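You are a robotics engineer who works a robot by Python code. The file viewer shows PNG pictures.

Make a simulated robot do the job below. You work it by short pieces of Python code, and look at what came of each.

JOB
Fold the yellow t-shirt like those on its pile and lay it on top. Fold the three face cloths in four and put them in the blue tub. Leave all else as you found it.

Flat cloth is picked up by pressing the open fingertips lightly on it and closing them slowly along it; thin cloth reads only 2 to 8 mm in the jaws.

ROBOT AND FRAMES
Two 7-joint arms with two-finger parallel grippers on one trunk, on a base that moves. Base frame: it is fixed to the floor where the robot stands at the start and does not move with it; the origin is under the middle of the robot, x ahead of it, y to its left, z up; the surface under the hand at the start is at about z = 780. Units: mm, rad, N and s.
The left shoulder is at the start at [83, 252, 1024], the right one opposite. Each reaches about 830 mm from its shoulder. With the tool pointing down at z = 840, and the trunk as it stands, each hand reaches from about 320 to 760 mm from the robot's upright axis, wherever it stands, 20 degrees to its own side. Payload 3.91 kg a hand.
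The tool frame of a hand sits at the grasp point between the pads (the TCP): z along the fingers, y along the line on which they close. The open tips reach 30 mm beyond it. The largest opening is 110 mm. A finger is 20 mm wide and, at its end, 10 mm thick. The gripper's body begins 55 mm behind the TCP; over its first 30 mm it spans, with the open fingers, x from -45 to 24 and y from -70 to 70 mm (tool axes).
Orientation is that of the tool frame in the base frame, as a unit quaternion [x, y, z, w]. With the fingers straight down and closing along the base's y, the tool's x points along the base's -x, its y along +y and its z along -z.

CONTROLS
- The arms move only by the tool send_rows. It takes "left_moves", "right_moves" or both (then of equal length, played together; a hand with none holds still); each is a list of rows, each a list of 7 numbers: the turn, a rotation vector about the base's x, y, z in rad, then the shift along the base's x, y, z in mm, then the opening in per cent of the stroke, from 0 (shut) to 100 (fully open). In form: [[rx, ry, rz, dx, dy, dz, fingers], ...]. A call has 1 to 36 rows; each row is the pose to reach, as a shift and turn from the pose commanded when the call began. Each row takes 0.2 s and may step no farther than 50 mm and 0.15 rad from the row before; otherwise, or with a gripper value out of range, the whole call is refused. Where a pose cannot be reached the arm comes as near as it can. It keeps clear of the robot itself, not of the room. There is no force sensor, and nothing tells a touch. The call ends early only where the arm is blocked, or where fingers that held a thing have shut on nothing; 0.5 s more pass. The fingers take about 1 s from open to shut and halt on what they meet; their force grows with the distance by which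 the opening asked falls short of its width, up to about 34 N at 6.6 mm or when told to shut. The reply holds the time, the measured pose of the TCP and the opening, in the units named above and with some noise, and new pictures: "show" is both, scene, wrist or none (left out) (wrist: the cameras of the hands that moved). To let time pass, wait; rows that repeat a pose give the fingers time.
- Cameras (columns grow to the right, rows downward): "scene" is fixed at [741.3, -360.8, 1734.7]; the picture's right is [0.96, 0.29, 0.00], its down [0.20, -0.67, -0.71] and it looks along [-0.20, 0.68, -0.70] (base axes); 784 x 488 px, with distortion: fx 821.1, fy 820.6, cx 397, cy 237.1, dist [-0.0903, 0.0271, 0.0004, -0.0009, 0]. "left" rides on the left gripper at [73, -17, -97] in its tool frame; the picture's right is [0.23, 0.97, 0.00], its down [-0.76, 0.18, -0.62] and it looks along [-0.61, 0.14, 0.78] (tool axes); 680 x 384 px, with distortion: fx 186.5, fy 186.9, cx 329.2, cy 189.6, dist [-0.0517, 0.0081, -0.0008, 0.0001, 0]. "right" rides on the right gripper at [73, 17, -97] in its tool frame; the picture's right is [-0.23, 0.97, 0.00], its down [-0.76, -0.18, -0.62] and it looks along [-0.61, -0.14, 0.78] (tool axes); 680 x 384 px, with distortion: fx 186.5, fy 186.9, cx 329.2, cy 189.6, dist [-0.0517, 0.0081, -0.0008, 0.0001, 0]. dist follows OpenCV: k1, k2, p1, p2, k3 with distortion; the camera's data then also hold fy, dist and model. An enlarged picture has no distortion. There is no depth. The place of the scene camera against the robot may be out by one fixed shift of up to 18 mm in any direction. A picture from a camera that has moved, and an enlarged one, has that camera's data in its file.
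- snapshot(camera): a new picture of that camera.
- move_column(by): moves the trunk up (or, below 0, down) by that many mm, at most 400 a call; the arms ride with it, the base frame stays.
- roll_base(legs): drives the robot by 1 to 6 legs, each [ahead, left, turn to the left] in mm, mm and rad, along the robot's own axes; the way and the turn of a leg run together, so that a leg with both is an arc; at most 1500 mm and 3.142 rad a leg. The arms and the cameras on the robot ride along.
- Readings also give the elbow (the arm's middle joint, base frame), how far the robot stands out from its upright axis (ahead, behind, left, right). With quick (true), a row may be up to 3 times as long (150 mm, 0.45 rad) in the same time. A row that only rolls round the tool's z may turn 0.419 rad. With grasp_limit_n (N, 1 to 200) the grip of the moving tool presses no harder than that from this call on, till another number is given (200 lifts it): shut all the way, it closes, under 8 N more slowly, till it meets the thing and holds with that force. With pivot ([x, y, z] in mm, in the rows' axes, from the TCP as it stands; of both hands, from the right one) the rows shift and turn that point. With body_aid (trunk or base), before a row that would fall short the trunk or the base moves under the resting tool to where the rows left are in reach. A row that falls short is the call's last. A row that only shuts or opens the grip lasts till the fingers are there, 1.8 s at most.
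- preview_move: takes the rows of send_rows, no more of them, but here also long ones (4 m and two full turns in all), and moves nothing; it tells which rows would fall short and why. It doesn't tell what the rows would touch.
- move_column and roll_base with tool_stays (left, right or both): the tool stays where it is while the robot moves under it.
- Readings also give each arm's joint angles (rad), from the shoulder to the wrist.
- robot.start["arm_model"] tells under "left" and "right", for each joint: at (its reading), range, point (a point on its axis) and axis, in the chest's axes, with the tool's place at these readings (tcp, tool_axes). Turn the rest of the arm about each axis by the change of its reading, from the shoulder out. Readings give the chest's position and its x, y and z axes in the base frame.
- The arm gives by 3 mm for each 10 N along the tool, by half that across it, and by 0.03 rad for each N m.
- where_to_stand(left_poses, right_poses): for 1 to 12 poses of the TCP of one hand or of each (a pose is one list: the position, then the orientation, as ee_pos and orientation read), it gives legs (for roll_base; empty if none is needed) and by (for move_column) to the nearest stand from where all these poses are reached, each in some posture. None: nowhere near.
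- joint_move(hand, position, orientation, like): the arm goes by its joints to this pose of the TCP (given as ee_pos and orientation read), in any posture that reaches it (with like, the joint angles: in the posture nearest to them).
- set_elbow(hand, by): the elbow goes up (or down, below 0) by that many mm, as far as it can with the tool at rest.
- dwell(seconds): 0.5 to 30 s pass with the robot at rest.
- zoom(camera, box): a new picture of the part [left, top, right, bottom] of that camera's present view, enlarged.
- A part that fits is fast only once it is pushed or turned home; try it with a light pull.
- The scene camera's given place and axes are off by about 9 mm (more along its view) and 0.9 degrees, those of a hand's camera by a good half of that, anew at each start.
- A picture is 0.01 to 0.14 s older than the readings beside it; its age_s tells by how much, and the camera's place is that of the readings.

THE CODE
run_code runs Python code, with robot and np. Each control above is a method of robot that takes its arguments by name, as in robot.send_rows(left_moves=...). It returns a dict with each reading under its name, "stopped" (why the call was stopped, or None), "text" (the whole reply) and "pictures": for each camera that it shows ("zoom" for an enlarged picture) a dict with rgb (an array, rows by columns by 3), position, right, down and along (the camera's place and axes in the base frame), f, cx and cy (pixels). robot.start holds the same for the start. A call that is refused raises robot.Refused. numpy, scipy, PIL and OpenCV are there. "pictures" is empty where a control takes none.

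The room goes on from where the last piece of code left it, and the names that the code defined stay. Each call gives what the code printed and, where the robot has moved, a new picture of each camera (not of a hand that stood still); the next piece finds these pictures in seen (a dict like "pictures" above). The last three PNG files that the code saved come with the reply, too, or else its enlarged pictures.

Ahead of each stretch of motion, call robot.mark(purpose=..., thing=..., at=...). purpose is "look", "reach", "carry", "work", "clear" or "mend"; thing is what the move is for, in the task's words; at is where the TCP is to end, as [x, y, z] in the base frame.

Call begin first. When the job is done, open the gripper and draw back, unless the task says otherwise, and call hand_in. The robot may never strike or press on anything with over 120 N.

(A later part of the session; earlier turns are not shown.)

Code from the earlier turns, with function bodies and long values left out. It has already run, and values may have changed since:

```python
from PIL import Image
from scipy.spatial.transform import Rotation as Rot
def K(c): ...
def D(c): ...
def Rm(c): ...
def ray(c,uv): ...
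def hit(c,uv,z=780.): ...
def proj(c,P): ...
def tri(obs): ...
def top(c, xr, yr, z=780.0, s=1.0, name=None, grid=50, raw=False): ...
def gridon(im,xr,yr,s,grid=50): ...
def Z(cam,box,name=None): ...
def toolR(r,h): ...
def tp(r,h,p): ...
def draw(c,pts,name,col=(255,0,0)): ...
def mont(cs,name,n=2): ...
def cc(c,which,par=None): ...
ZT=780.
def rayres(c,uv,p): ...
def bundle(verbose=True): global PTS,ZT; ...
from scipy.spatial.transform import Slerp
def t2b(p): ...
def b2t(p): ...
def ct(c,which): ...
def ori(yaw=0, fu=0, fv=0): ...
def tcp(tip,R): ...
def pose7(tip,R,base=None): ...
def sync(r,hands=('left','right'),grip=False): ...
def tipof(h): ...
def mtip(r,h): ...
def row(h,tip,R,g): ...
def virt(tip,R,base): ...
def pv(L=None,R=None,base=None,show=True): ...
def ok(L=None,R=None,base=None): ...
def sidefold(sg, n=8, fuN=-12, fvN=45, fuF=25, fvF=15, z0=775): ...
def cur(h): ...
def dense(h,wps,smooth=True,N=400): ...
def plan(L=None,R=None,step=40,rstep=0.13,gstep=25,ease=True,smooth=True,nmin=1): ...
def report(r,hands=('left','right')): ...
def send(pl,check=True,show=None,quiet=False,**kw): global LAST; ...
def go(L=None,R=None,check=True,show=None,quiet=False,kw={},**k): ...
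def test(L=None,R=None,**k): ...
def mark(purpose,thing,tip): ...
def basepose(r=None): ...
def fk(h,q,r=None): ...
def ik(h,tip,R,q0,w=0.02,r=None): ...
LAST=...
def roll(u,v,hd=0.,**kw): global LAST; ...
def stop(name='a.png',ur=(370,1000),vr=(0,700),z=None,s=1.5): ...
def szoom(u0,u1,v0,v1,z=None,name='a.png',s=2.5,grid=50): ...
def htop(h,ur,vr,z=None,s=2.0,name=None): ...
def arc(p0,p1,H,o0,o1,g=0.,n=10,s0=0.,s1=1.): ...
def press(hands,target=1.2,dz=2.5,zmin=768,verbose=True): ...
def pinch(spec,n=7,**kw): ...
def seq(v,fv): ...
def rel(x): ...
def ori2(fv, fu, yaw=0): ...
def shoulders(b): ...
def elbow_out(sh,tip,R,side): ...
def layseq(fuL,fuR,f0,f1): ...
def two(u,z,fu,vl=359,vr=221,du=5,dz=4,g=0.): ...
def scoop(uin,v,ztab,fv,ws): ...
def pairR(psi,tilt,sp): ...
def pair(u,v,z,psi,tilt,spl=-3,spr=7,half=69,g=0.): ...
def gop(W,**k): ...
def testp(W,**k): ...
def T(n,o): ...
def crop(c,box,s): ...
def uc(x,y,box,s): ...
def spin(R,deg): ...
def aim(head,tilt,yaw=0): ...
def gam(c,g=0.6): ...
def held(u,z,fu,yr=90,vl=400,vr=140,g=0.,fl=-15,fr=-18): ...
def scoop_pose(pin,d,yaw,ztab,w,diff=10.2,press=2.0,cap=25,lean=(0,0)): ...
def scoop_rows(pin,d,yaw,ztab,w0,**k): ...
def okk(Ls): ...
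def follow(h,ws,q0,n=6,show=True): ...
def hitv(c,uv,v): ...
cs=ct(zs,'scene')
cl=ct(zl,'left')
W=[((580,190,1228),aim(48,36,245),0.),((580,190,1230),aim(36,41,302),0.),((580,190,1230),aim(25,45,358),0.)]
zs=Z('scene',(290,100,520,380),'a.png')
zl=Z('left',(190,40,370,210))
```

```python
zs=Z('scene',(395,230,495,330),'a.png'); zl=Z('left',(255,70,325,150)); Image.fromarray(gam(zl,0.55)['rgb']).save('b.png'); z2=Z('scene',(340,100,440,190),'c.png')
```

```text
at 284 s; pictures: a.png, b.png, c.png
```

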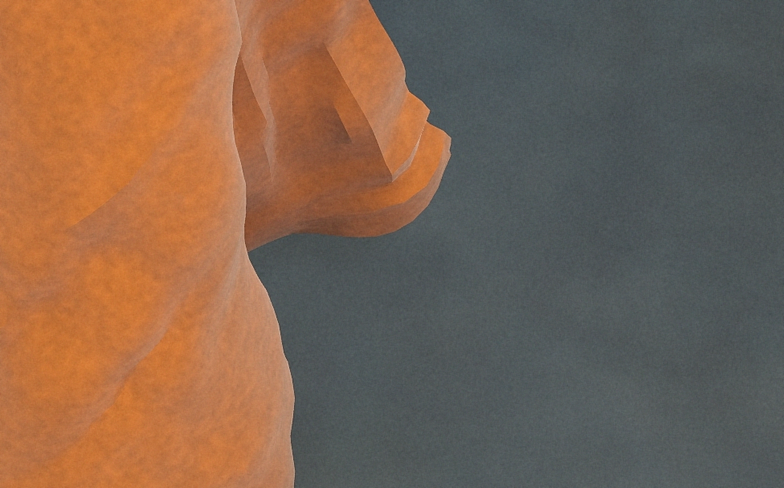

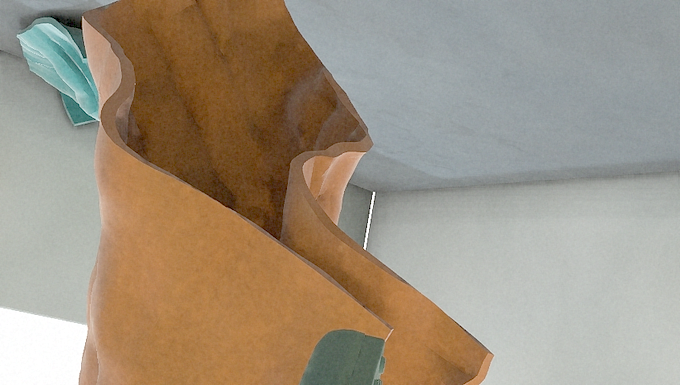

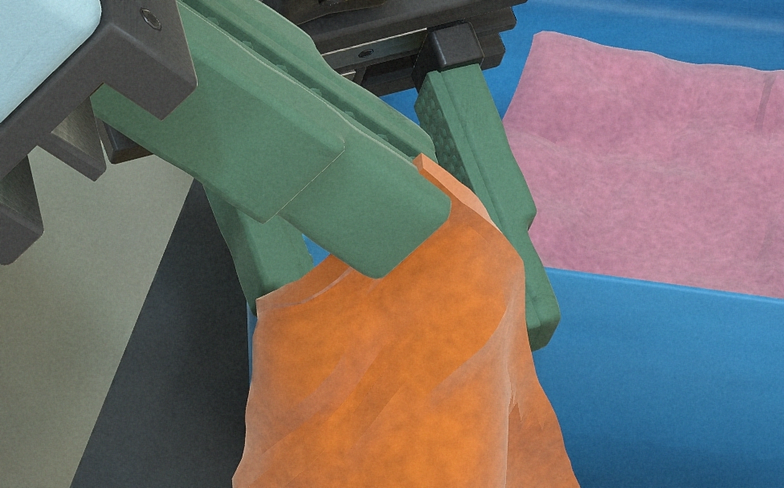

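```python
zs=Z('scene',(395,230,495,330),'a.png'); zl=Z('left',(245,70,345,170)); Image.fromarray(gam(zl,0.55)['rgb']).save('b.png')
```

```text
at 286 s; pictures: a.png, b.png
```

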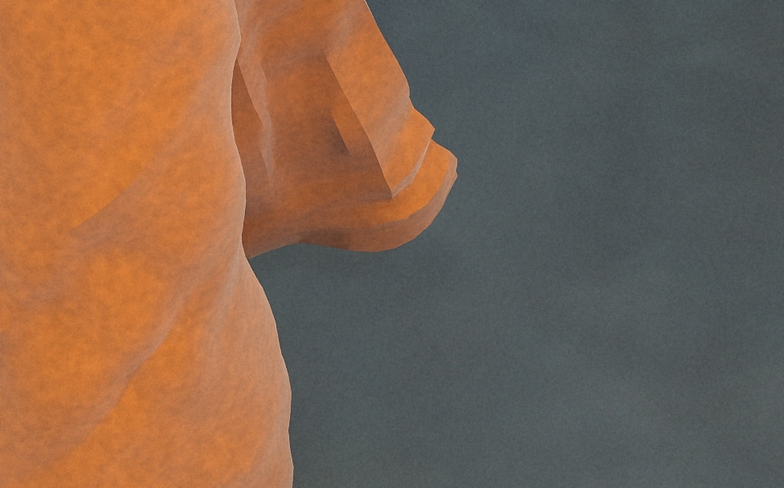

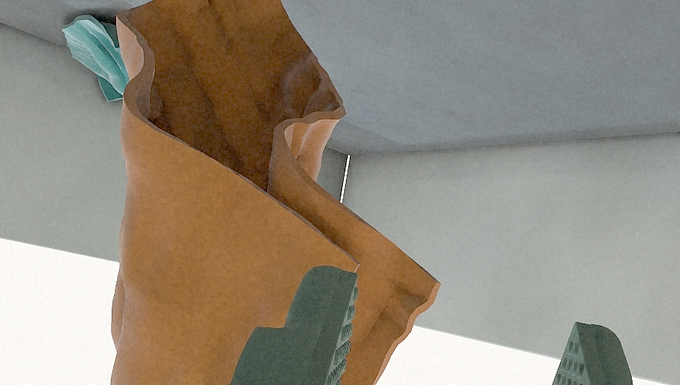

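```python
cs=ct(zs,'scene'); cl1=ct(zl,'left'); G=tipof('right')
pB,e=tri([(cs,(457,165)),(cl1,(440,284))]); print('B',pB.round(),e,np.linalg.norm(pB-G), cl1['position'])
d_=ray(cl1,(358,265))
for s_ in range(200,320,20): p=cl1['position']+s_*d_; print(s_,p.round(),np.linalg.norm(p-G).round())
d_=ray(cl1,(130,110)); print([ (cl1['position']+s_*d_).round() for s_ in (250,280,310)])
```

```text
B [643. 275. 966.] [3.3, 3.3] 284.29042656071897 [436.78642077 535.38540408 982.34005017]
200 [540. 365. 972.] 314.0
220 [551. 348. 970.] 305.0
240 [561. 330. 969.] 297.0
260 [571. 313. 968.] 289.0
280 [582. 296. 967.] 283.0
300 [592. 279. 966.] 279.0
[array([497., 296., 941.]), array([504., 268., 936.]), array([511., 239., 931.])]
at 286 s; pictures: none, as the robot has not moved
```

```python
Wr=[((580,190,1230),aim(38,45,358),0.),((580,190,1230),aim(50,45,358),0.)]
Wl=[((545,395,982),aim(-75,70),40.),((553,362,978),aim(-95,78),36.)]
q=follow('right',Wr,LAST['right_joint angles'],n=3); q=follow('left',Wl,LAST['left_joint angles'],n=3)
mark('reach','orange face cloth',(545,265,966))
go(L=Wl,R=Wr,rstep=0.10)
```

```text
[ 580  190 1230] [ 2.68  0.44 -1.14  1.39 -1.52  1.55 -2.68] err 0.0 elbow [ 354. -115. 1183.]
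[ 580  190 1230] [ 2.63  0.44 -1.07  1.32 -1.42  1.54 -2.92] err 0.0 elbow [ 361. -116. 1171.]
[545 395 982] [ 1.98  1.08 -1.21  1.89  2.3  -0.76 -0.8 ] err 0.0 elbow [256. 785. 995.]
[553 362 978] [ 1.87  0.82 -1.1   1.55  2.55 -1.1  -1.19] err 0.0 elbow [313. 732. 958.]
left tip [551.9 362.3 978.2] err [-1.1  0.3  0.2] rot [-0.  -0.1 -0.2] grip 36.8 elbow [313. 730. 952.] q [ 1.84  0.82 -1.05  1.56  2.52 -1.12 -1.17]
right tip [ 579.6  189.5 1230.7] err [-0.4 -0.5  0.7] rot [-0.1  0.1 -0.3] grip 3.1 elbow [ 360. -116. 1172.] q [ 2.64  0.44 -1.07  1.32 -1.42  1.55 -2.92]
at 288 s; pictures: scene, right, left
```

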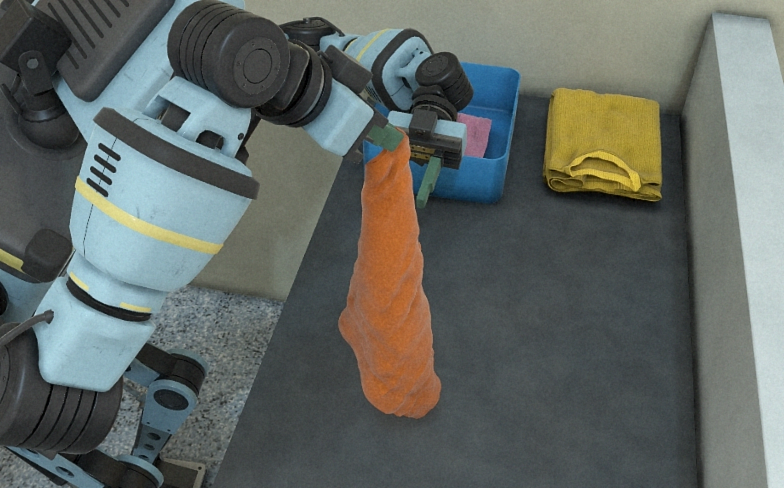

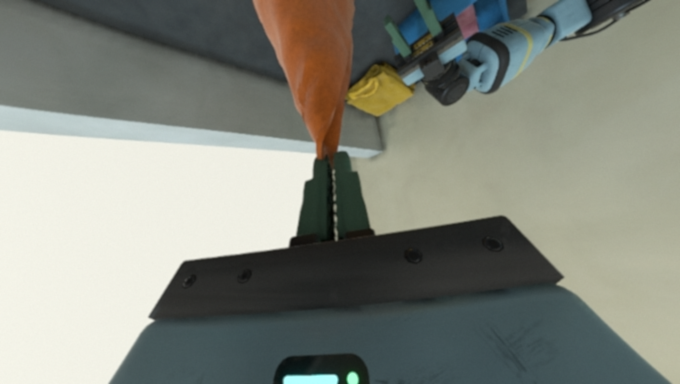

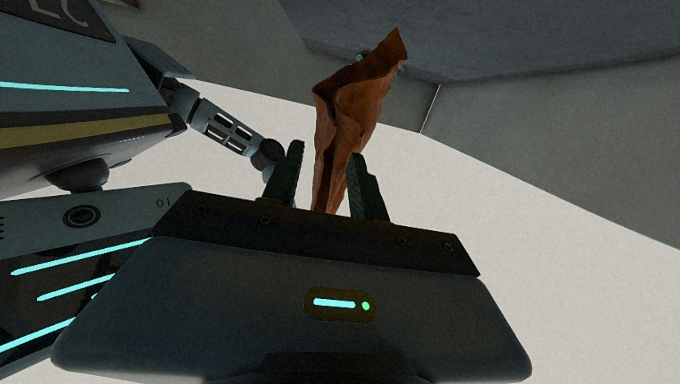

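```python
zs=Z('scene',(310,200,480,400),'a.png'); zl=Z('left',(230,40,430,220)); Image.fromarray(gam(zl,0.55)['rgb']).save('b.png')
```

```text
at 288 s; pictures: a.png, b.png
```

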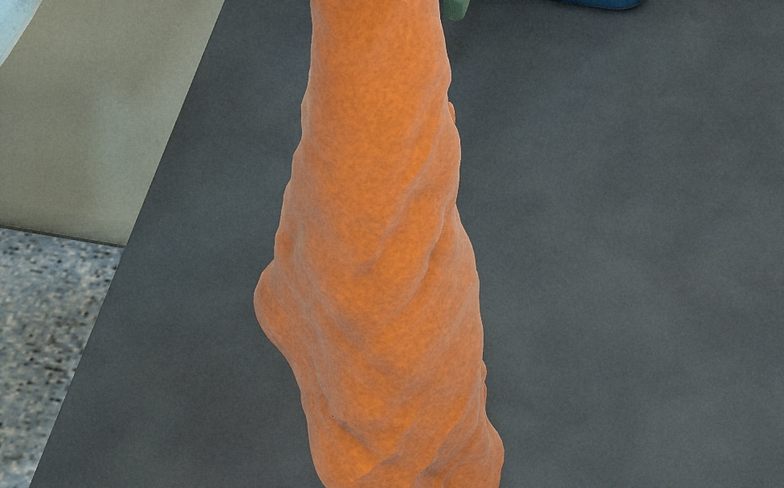

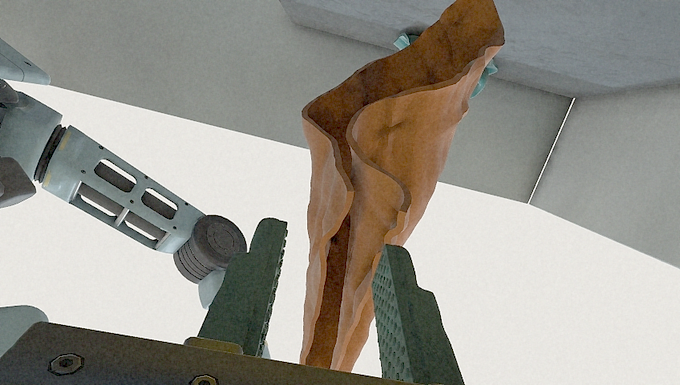

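```python
zl2=Z('left',(290,90,380,180)); Image.fromarray(gam(zl2,0.55)['rgb']).save('b.png')
cl2=ct(zl,'left'); G=tipof('right'); Lt,Lo,_=cur('left')
for nm,uv in(('A',(351,191)),('B',(404,212))):
    d_=ray(cl2,uv)
    for s_ in range(170,260,15): p=cl2['position']+s_*d_; print(nm,s_,p.round(),np.linalg.norm(p-G).round(),'r',np.linalg.norm((p-G)[:2]).round(),'tool',(Lo.T@(p-Lt)).round())
```

```text
A 170 [554. 339. 956.] 313.0 r 151.0 tool [17.  3. 27.]
A 185 [554. 324. 958.] 305.0 r 137.0 tool [12.  4. 41.]
A 200 [554. 309. 960.] 296.0 r 122.0 tool [ 7.  6. 55.]
A 215 [554. 294. 962.] 289.0 r 107.0 tool [ 2.  7. 69.]
A 230 [555. 279. 964.] 282.0 r 93.0 tool [-3.  9. 83.]
A 245 [555. 265. 966.] 276.0 r 79.0 tool [-8. 10. 97.]
B 170 [577. 341. 959.] 311.0 r 151.0 tool [15. 26. 22.]
B 185 [580. 327. 961.] 302.0 r 137.0 tool [10. 30. 36.]
B 200 [582. 312. 963.] 294.0 r 122.0 tool [ 5. 33. 49.]
B 215 [584. 297. 965.] 286.0 r 108.0 tool [-0. 37. 63.]
B 230 [587. 283. 967.] 279.0 r 93.0 tool [-5. 40. 76.]
B 245 [589. 268. 970.] 272.0 r 79.0 tool [-11.  44.  90.]
at 288 s; pictures: b.png
```

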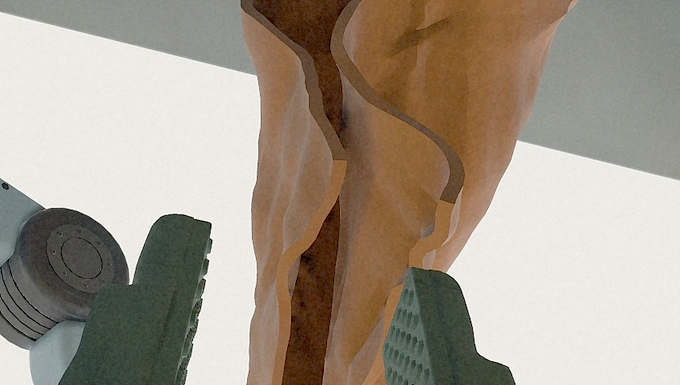

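```python
A_=np.array([555,282,964.]); Lo=aim(-96,78)
tgt=A_+Lo@np.array([-10,-4,27.])
go(L=[(tgt-36*Lo[:,2],Lo,27.)],step=18)
zl3=Z('left',(280,100,400,220)); Image.fromarray(gam(zl3,0.55)['rgb']).save('b.png')
```

```text
left tip [551.7 289.4 975.5] err [-0.   0.3 -0.1] rot [ 0.1 -0.1 -0.1] grip 27.9 elbow [343. 694. 950.] q [ 1.87  0.68 -1.1   1.57  2.45 -1.   -1.11]
at 290 s; pictures: scene, left, b.png
```

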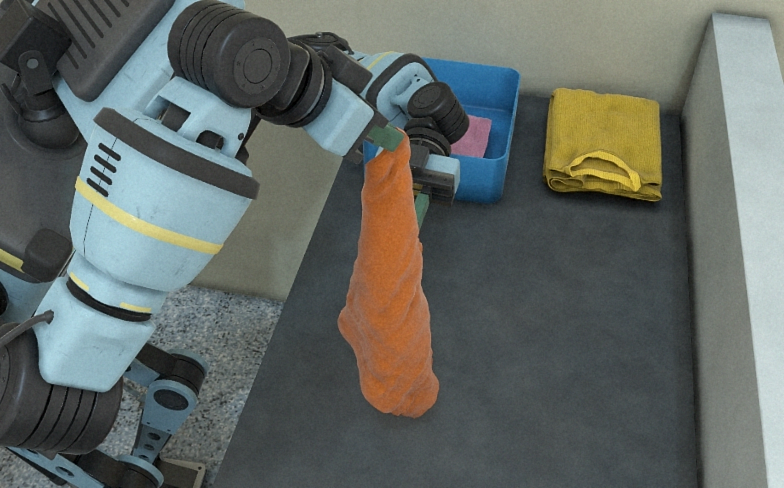

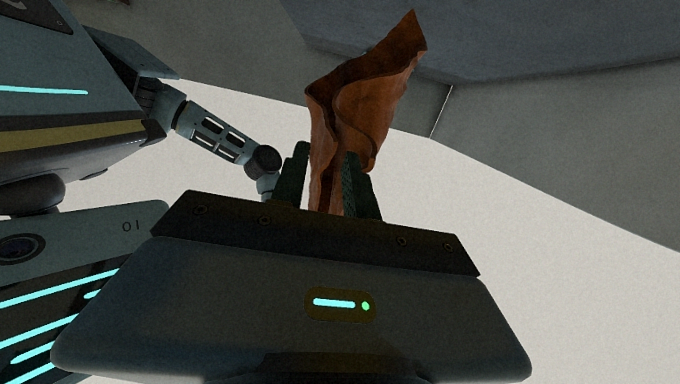

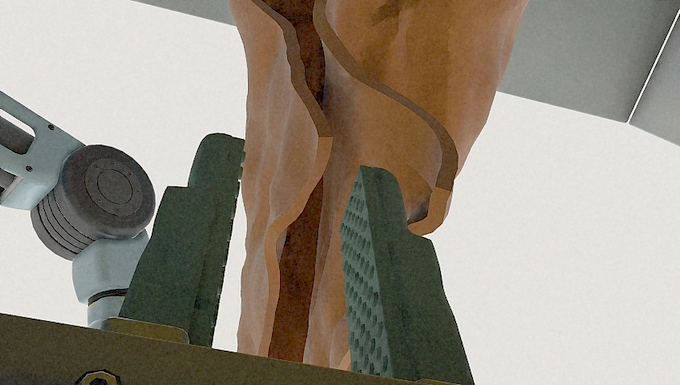

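```python
p,e=tri([(ct(zl2,'left'),(338,160)),(ct(zl3,'left'),(325,138))]); Lt=tipof('left'); print(p.round(1),e,(Lo.T@(p-Lt)).round(1),np.linalg.norm(p-G))
```

```text
[554.8 278.8 964. ] [1.0, 1.0] [ 9.3  4.2 12.2] 281.54587898102375
at 290 s; pictures: none, as the robot has not moved
```

```python
tgt=p+Lo@np.array([-9,-4,26.]); t0=tipof('left')
w=[(t0+(tgt-t0)*s,Lo,27.) for s in(0.3,0.7,1.0)]+[(tgt,Lo,27.),(tgt,Lo,14.),(tgt,Lo,0.),(tgt,Lo,0.)]
send({'left':w},check=False)
zl4=Z('left',(260,80,420,220)); Image.fromarray(gam(zl4,0.55)['rgb']).save('b.png')
```

```text
left tip [547.4 252.2 967.4] err [-0.6  0.2  0. ] rot [ 0.  -0.1 -0.2] grip 2.5 elbow [354. 676. 946.] q [ 1.87  0.61 -1.14  1.58  2.42 -0.92 -1.08]
at 292 s; pictures: scene, left, b.png
```

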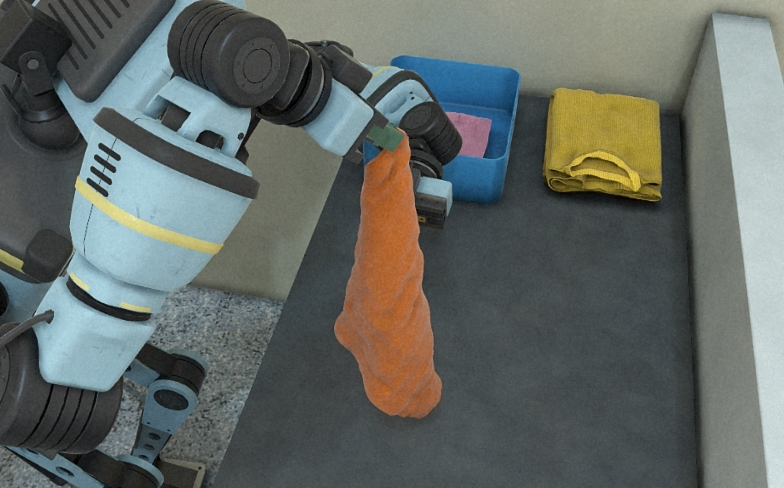

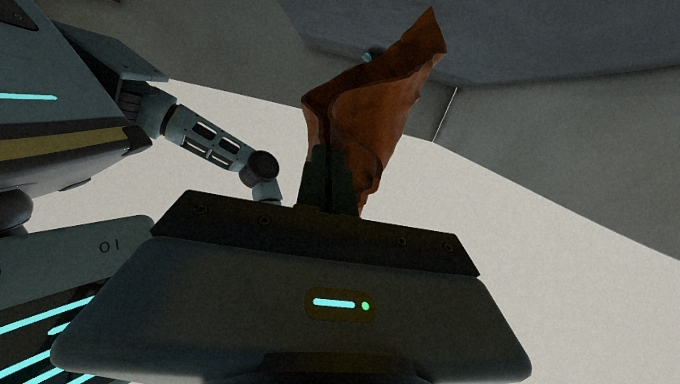

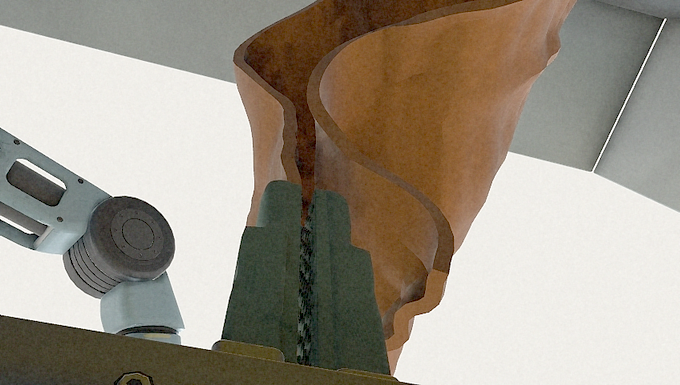

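```python
zl5=Z('left',(295,120,365,200)); Image.fromarray(gam(zl5,0.45)['rgb']).save('b.png'); print([robot.snapshot(camera='left').get('left_grip_width') for i in range(3)])
```

```text
[None, None, None]
at 295 s; pictures: b.png
```

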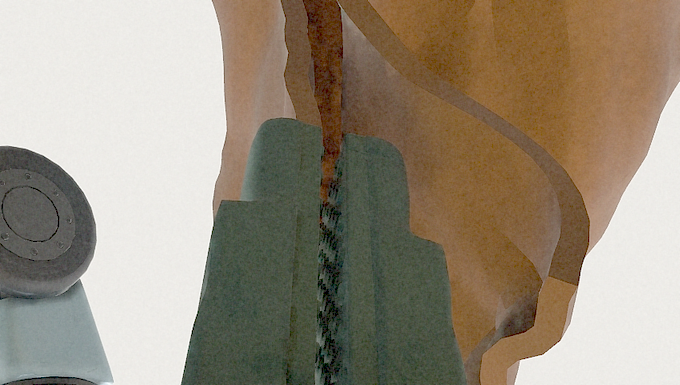

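```python
def spread_path(Lend,Rend,oL,oR,midR,n=6,length=264.,zr=(5,-15,-60)):
    L0,oL0,_=cur('left'); R0_,oR0,_=cur('right'); Lend=np.array(Lend,float); Rend=np.array(Rend,float)
    a=L0-R0_; b=Lend-Rend; la,lb=np.linalg.norm(a),np.linalg.norm(b); a/=la; b/=lb; om=np.arccos(a@b)
    sL=Slerp([0,1],Rot.from_matrix([oL0,oL])); sR=Slerp([0,0.5,1],Rot.from_matrix([oR0,midR,oR])); W=[]
    for s in np.linspace(0,1,n+1)[1:]:
        r=R0_+(Rend-R0_)*s; r[2]=R0_[2]+(Rend[2]-R0_[2])*s**2.5
        ln=(la+(lb-la)*s)-8*np.sin(np.pi*s)
        l=r+ln*(np.sin((1-s)*om)*a+np.sin(s*om)*b)/np.sin(om)
        W.append(((l,sL(s).as_matrix(),0.),(r,sR(s).as_matrix(),0.)))
    return W
W=spread_path((610,450,1105),(610,186,1105),ori(-90,24,-10),ori(270,24,0),aim(25,35,314))
q=follow('left',[w[0] for w in W],LAST['left_joint angles'],n=2); q=follow('right',[w[1] for w in W],LAST['right_joint angles'],n=2)
pl=testp(W,rstep=0.14)
```

```text
[556. 306. 991.] [ 2.04  0.73 -1.2   1.61  2.32 -1.01 -0.95] err 0.0 elbow [341. 708. 994.]
[ 565.  353. 1019.] [ 2.2   0.79 -1.24  1.6   2.21 -1.15 -0.85] err 0.0 elbow [ 330.  722. 1036.]
[ 575.  392. 1048.] [ 2.36  0.79 -1.28  1.55  2.11 -1.3  -0.8 ] err 0.0 elbow [ 324.  723. 1074.]
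[ 586.  421. 1073.] [ 2.49  0.76 -1.33  1.49  1.99 -1.43 -0.77] err 0.0 elbow [ 322.  714. 1107.]
[ 598.  441. 1093.] [ 2.6   0.7  -1.39  1.44  1.87 -1.54 -0.76] err 0.0 elbow [ 322.  699. 1136.]
[ 610.  450. 1105.] [ 2.68  0.63 -1.46  1.42  1.73 -1.61 -0.74] err 0.0 elbow [ 325.  679. 1160.]
[ 585.  189. 1229.] [ 2.68  0.42 -1.14  1.32 -1.48  1.57 -2.51] err 0.0 elbow [ 356. -108. 1184.]
[ 590.  189. 1222.] [ 2.72  0.38 -1.2   1.29 -1.52  1.62 -2.13] err 0.0 elbow [ 354.  -94. 1195.]
[ 595.  188. 1208.] [ 2.74  0.33 -1.25  1.23 -1.53  1.68 -1.77] err 0.0 elbow [ 355.  -77. 1202.]
[ 600.  187. 1185.] [ 2.74  0.3  -1.31  1.24 -1.56  1.71 -1.36] err 0.0 elbow [ 358.  -68. 1201.]
[ 605.  187. 1151.] [ 2.71  0.28 -1.36  1.25 -1.58  1.75 -0.96] err 0.0 elbow [ 365.  -60. 1192.]
[ 610.  186. 1105.] [ 2.65  0.26 -1.4   1.25 -1.58  1.77 -0.56] err 0.0 elbow [ 376.  -54. 1176.]
18 rows: every row is in reach
at 295 s; pictures: scene
```

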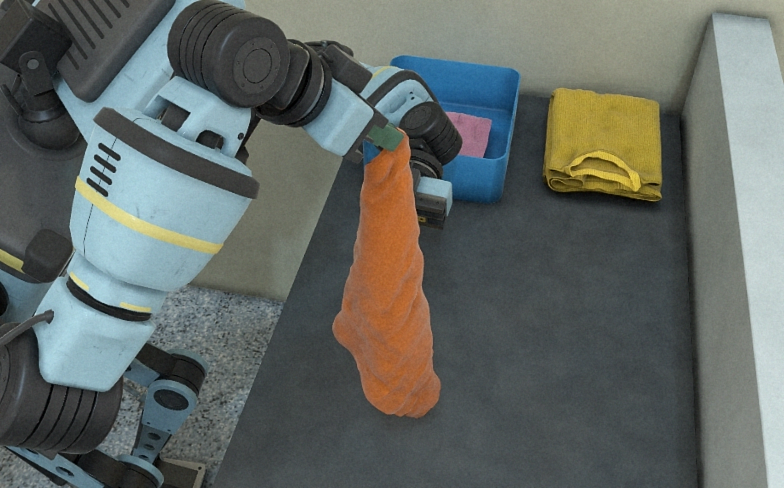

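```python
W=spread_path((665,450,1100),(665,186,1104),ori(-90,27,-8),ori(270,27,0),aim(25,36,314))
mark('work','orange face cloth',(665,450,1100))
gop(W,rstep=0.13)
zs=Z('scene',(330,60,620,400),'a.png')
```

```text
left tip [ 664.2  450.4 1099.8] err [-0.8  0.4 -0.2] rot [0.1 0.3 0.1] grip 2.5 elbow [ 344.  648. 1162.] q [ 2.66  0.53 -1.52  1.22  1.67 -1.55 -0.86]
right tip [ 664.6  185.7 1104.1] err [-0.4 -0.3  0.1] rot [-0.2  0.2 -0.2] grip 3.1 elbow [ 385.  -25. 1166.] q [ 2.62  0.17 -1.4   1.03 -1.69  1.71 -0.71]
at 299 s; pictures: scene, right, left, a.png
```

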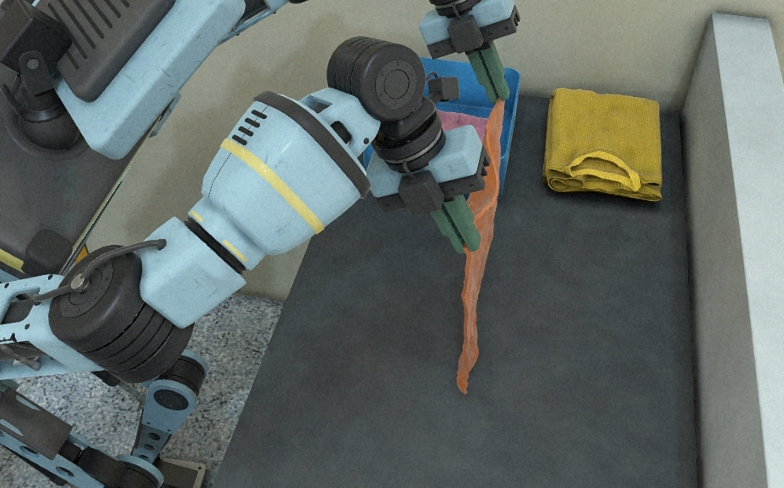

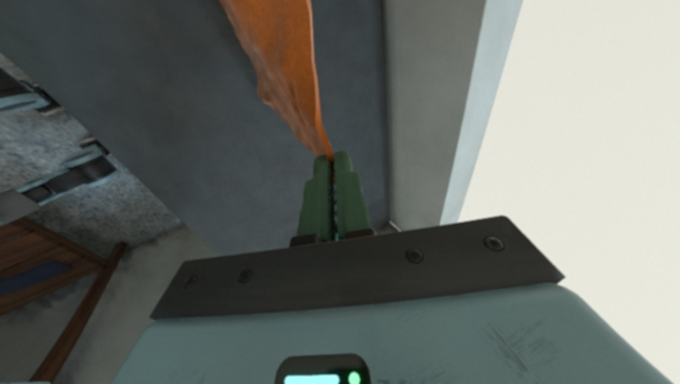

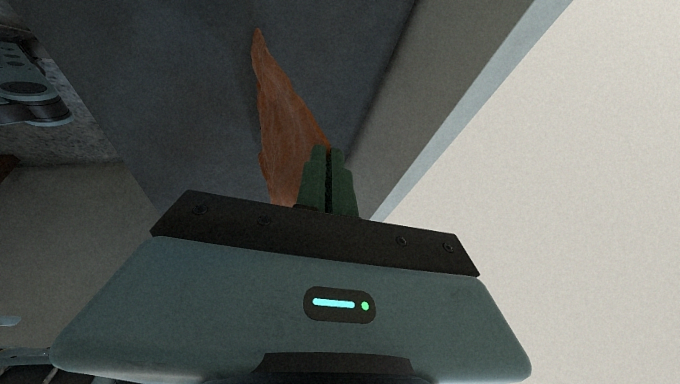

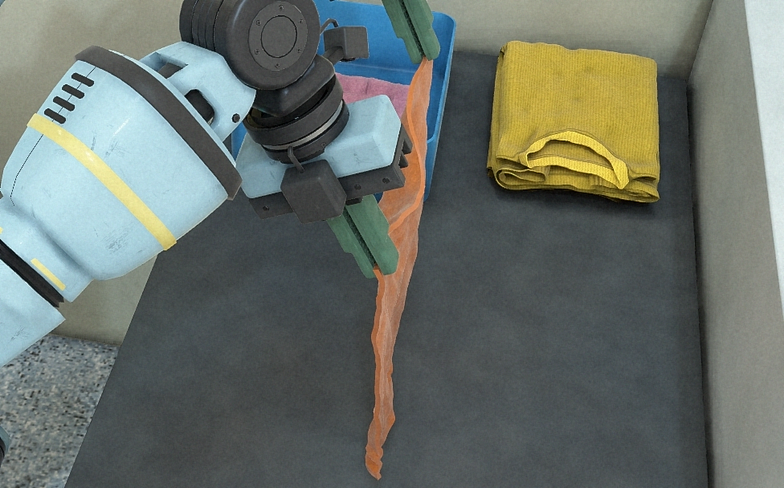

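```python
zs=Z('scene',(420,300,520,410),'a.png'); zl=Z('left',(200,0,380,220)); zr=Z('right',(200,0,380,180))
mont([gam(zl,0.6),zr],'b.png',1); zs2=Z('scene',(440,80,540,270),'c.png')
```

```text
at 302 s; pictures: a.png, b.png, c.png
```

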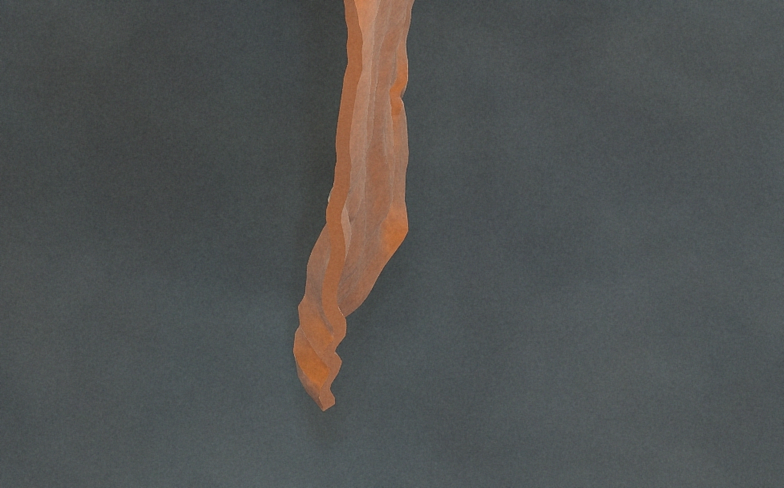

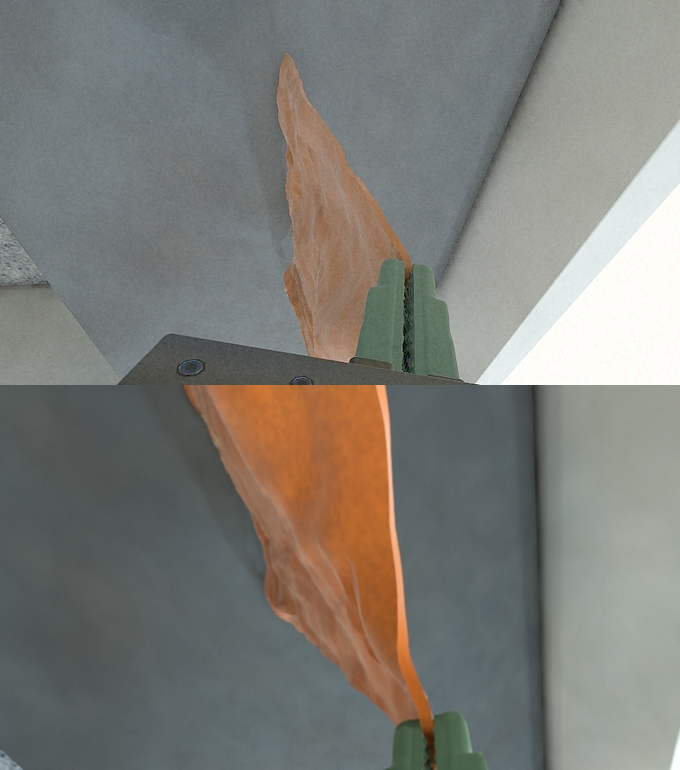

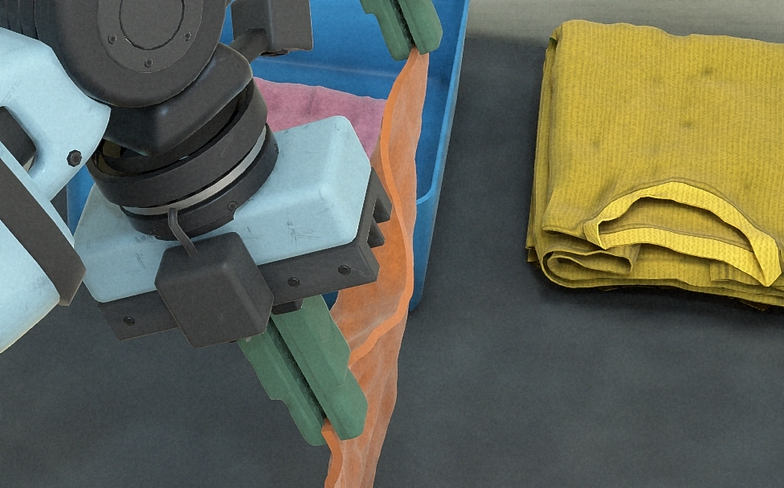

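```python
cs=ct(zs,'scene'); cl=ct(zl,'left'); cr=ct(zr,'right')
T('BR',[(cs,(327,408)),(cr,(277,228))]); T('BR2',[(cs,(327,408)),(cl,(287,292))])
for v in(450,462,475): print(hitv(cl,(287,55),v).round())
for v in(165,175,185): print(hitv(cs,(327,408),v).round())
```

```text
BR [659. 199. 803.] [3.7, 3.7]
BR2 [660. 192. 814.] [3.6, 3.6]
[695. 450. 623.]
[681. 462. 700.]
[667. 475. 783.]
[665. 165. 855.]
[664. 175. 840.]
[664. 185. 825.]
at 302 s; pictures: none, as the robot has not moved
```

```python
def both(u,z,fu,vl=455,vr=181,fvl=-6,fvr=0): return (((u,vl,z),ori(-90,fu,fvl),0.),((u+4,vr,z+5),ori(270,fu,fvr),0.))
W=[both(668,1080,27),both(640,1062,26),both(560,1005,24),both(490,950,20),both(445,912,16)]
mark('work','orange face cloth',(445,455,912))
gop(W,step=28)
stop('a.png',ur=(370,750),vr=(100,560),s=2)
i1=htop('left',(400,720),(120,520),z=ZT+4,s=2); i2=htop('right',(400,720),(120,520),z=ZT+9,s=2); mont([i1,i2],'b.png',2)
```

```text
left tip [443.8 454.7 912.7] err [-1.2 -0.3  0.7] rot [-0.3 -0.2 -0. ] grip 2.5 elbow [ 272.  765. 1093.] q [ 2.53  0.98 -1.61  2.28  1.65 -1.46 -0.27]
right tip [448.8 180.7 917.7] err [-0.2 -0.3  0.7] rot [-0.1 -0.3  0.2] grip 3.1 elbow [ 387. -126. 1093.] q [ 2.4   0.48 -1.45  2.11 -1.57  1.68  0.06]
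at 305 s; pictures: scene, right, left, a.png, b.png
```

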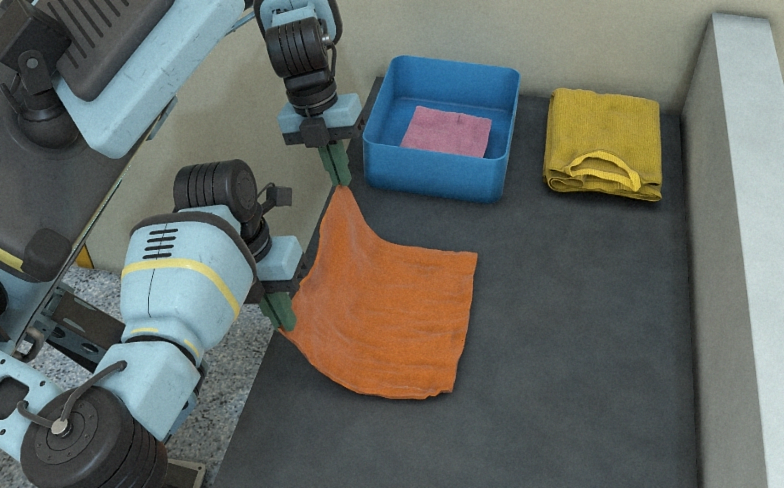

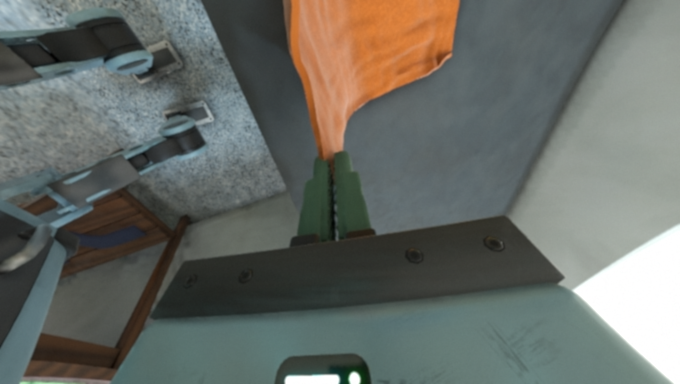

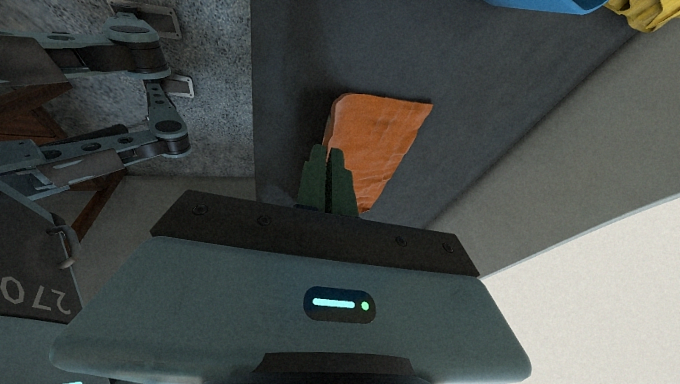

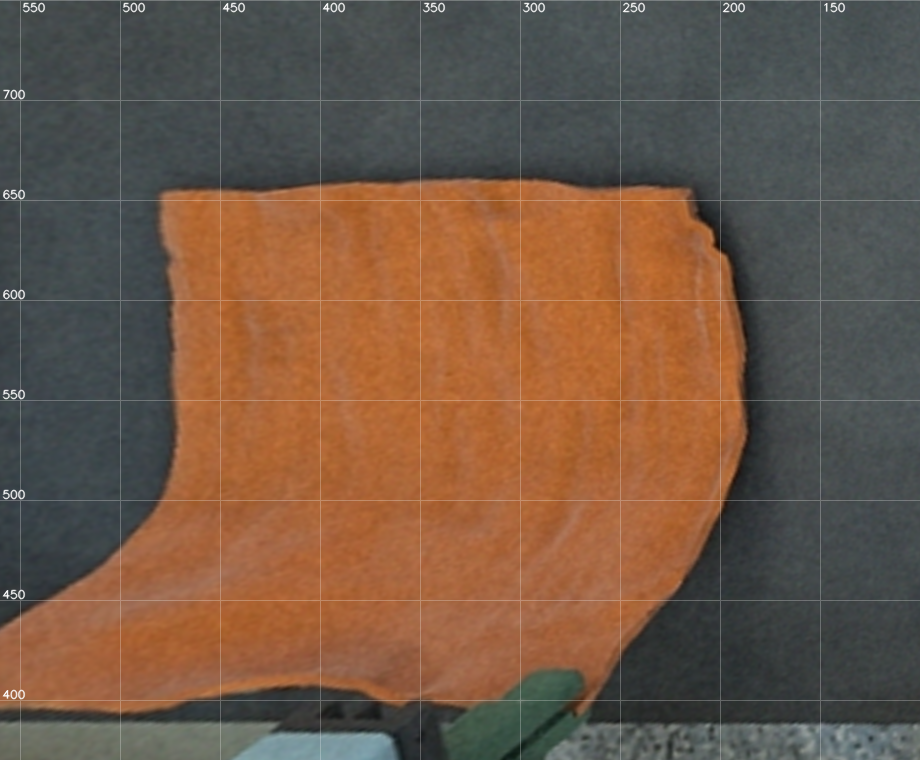

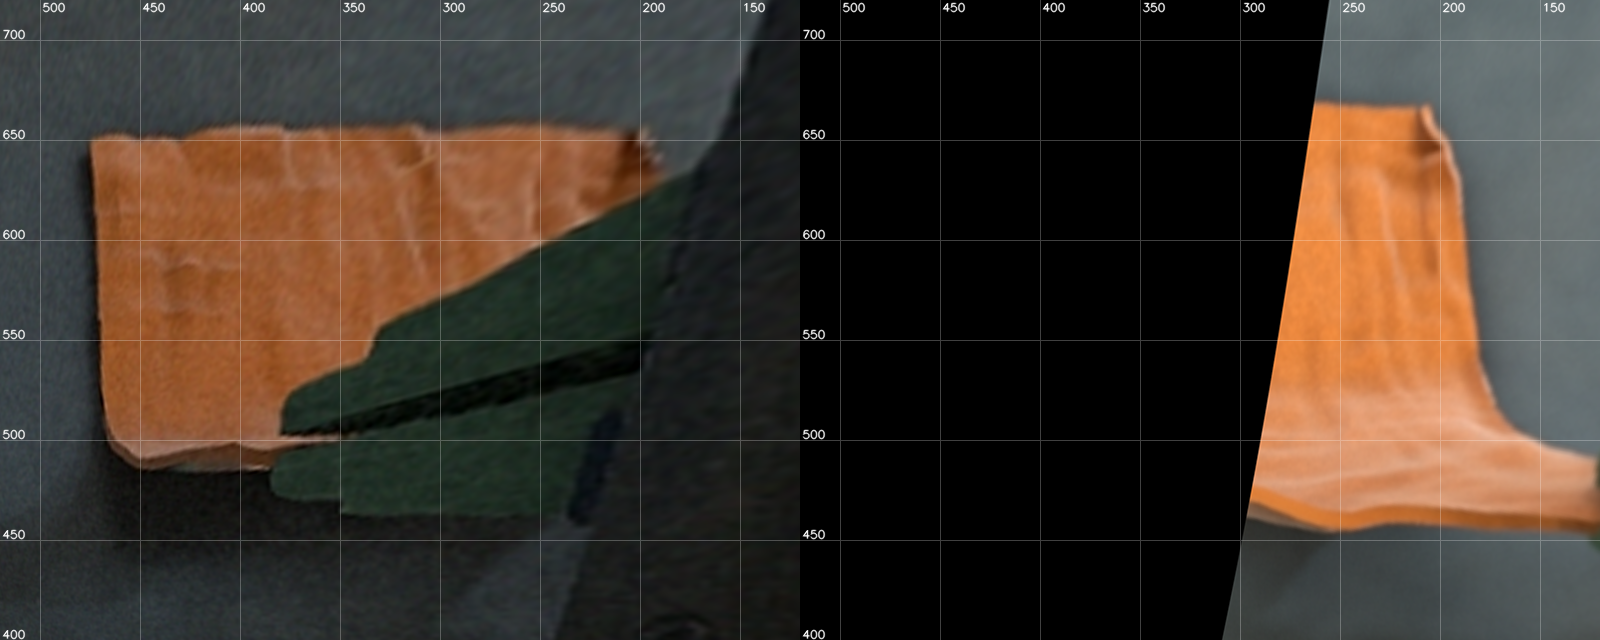

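```python
mark('work','orange face cloth',(632,465,797))
roll(92,248,0.013)
W=[(((575,458,888),ori(-90,0,-6),0.),((590,187,895),ori(270,0,0),0.)),
   (((612,462,848),ori(-90,-16,-5),0.),((632,192,856),ori(270,-15,0),0.)),
   (((629,464,812),ori(-90,-26,-4),0.),((652,195,818),ori(270,-24,0),0.))]
pl=testp(W,step=25)
stop('a.png',ur=(370,750),vr=(100,560),s=2)
```

```text
base [9.29840e+01 2.52858e+02 1.70000e-02] None [480.0, 320.0, 580.0, 440.0]
left tip [541.6 454.1 912.4] err [ 0. -0.  0.] rot [0. 0. 0.] grip 2.5 elbow [ 371.  764. 1093.] q [ 2.52  0.98 -1.61  2.28  1.65 -1.46 -0.27]
right tip [545.2 180.1 917.8] err [ 0. -0.  0.] rot [0. 0. 0.] grip 3.1 elbow [ 484. -126. 1093.] q [ 2.4   0.48 -1.45  2.1  -1.56  1.69  0.06]
8 rows: every row is in reach
at 307 s; pictures: scene, right, left, a.png
```

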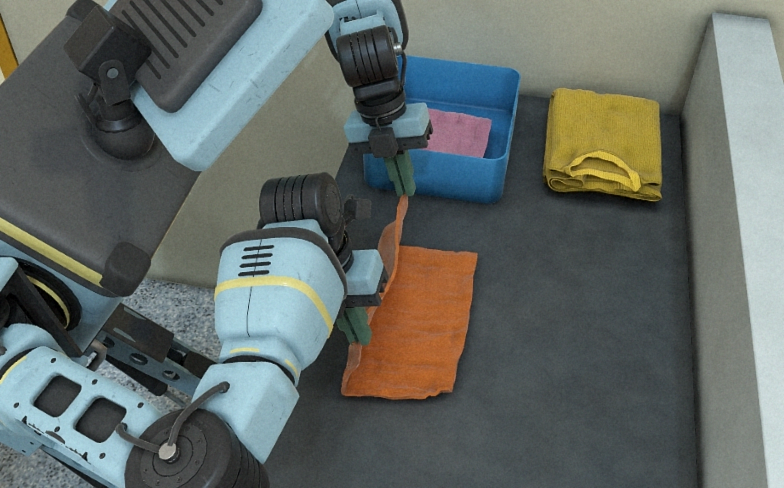

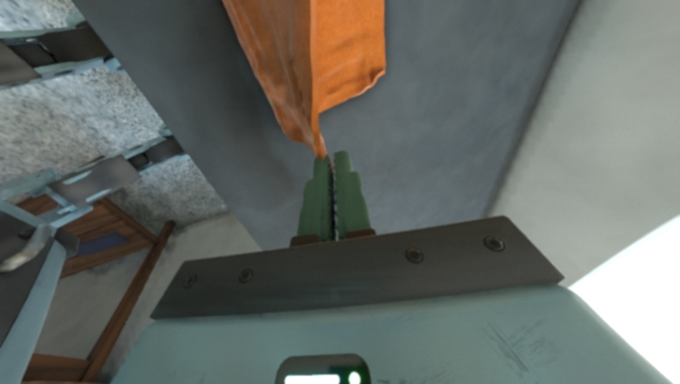

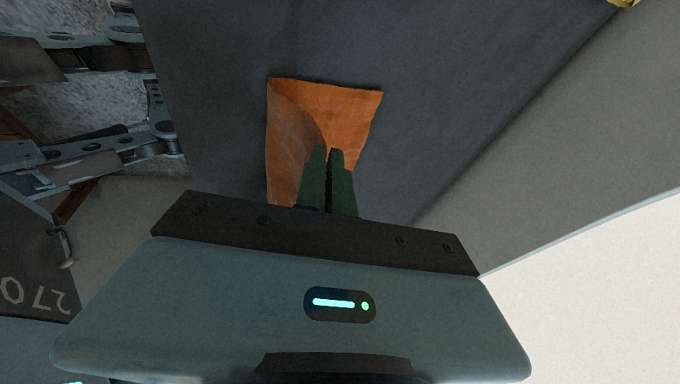

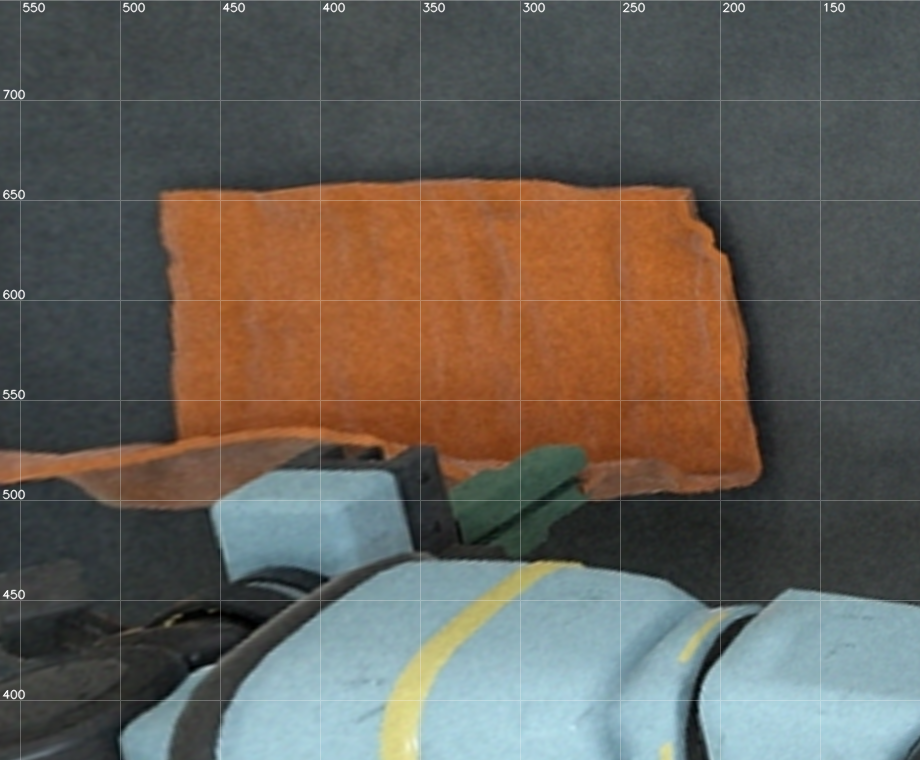

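```python
gop(W,step=25)
stop('a.png',ur=(420,750),vr=(120,540),s=2)
i1=htop('left',(450,720),(300,540),z=ZT+6,s=3); i2=htop('right',(450,720),(120,360),z=ZT+12,s=3); mont([i1,i2],'b.png',2)
```

```text
left tip [630.  463.7 811.6] err [ 1.  -0.3 -0.4] rot [-0.2 -0.2 -0.1] grip 2.5 elbow [ 473.  655. 1035.] q [ 2.24  0.55 -1.72  1.27  2.   -1.78 -0.85]
right tip [652.5 195.1 818.1] err [0.5 0.1 0.1] rot [-0.2 -0.1  0. ] grip 3.1 elbow [ 516.  -14. 1013.] q [ 2.14  0.14 -1.51  0.97 -1.3   1.87 -0.67]
at 310 s; pictures: scene, right, left, a.png, b.png
```

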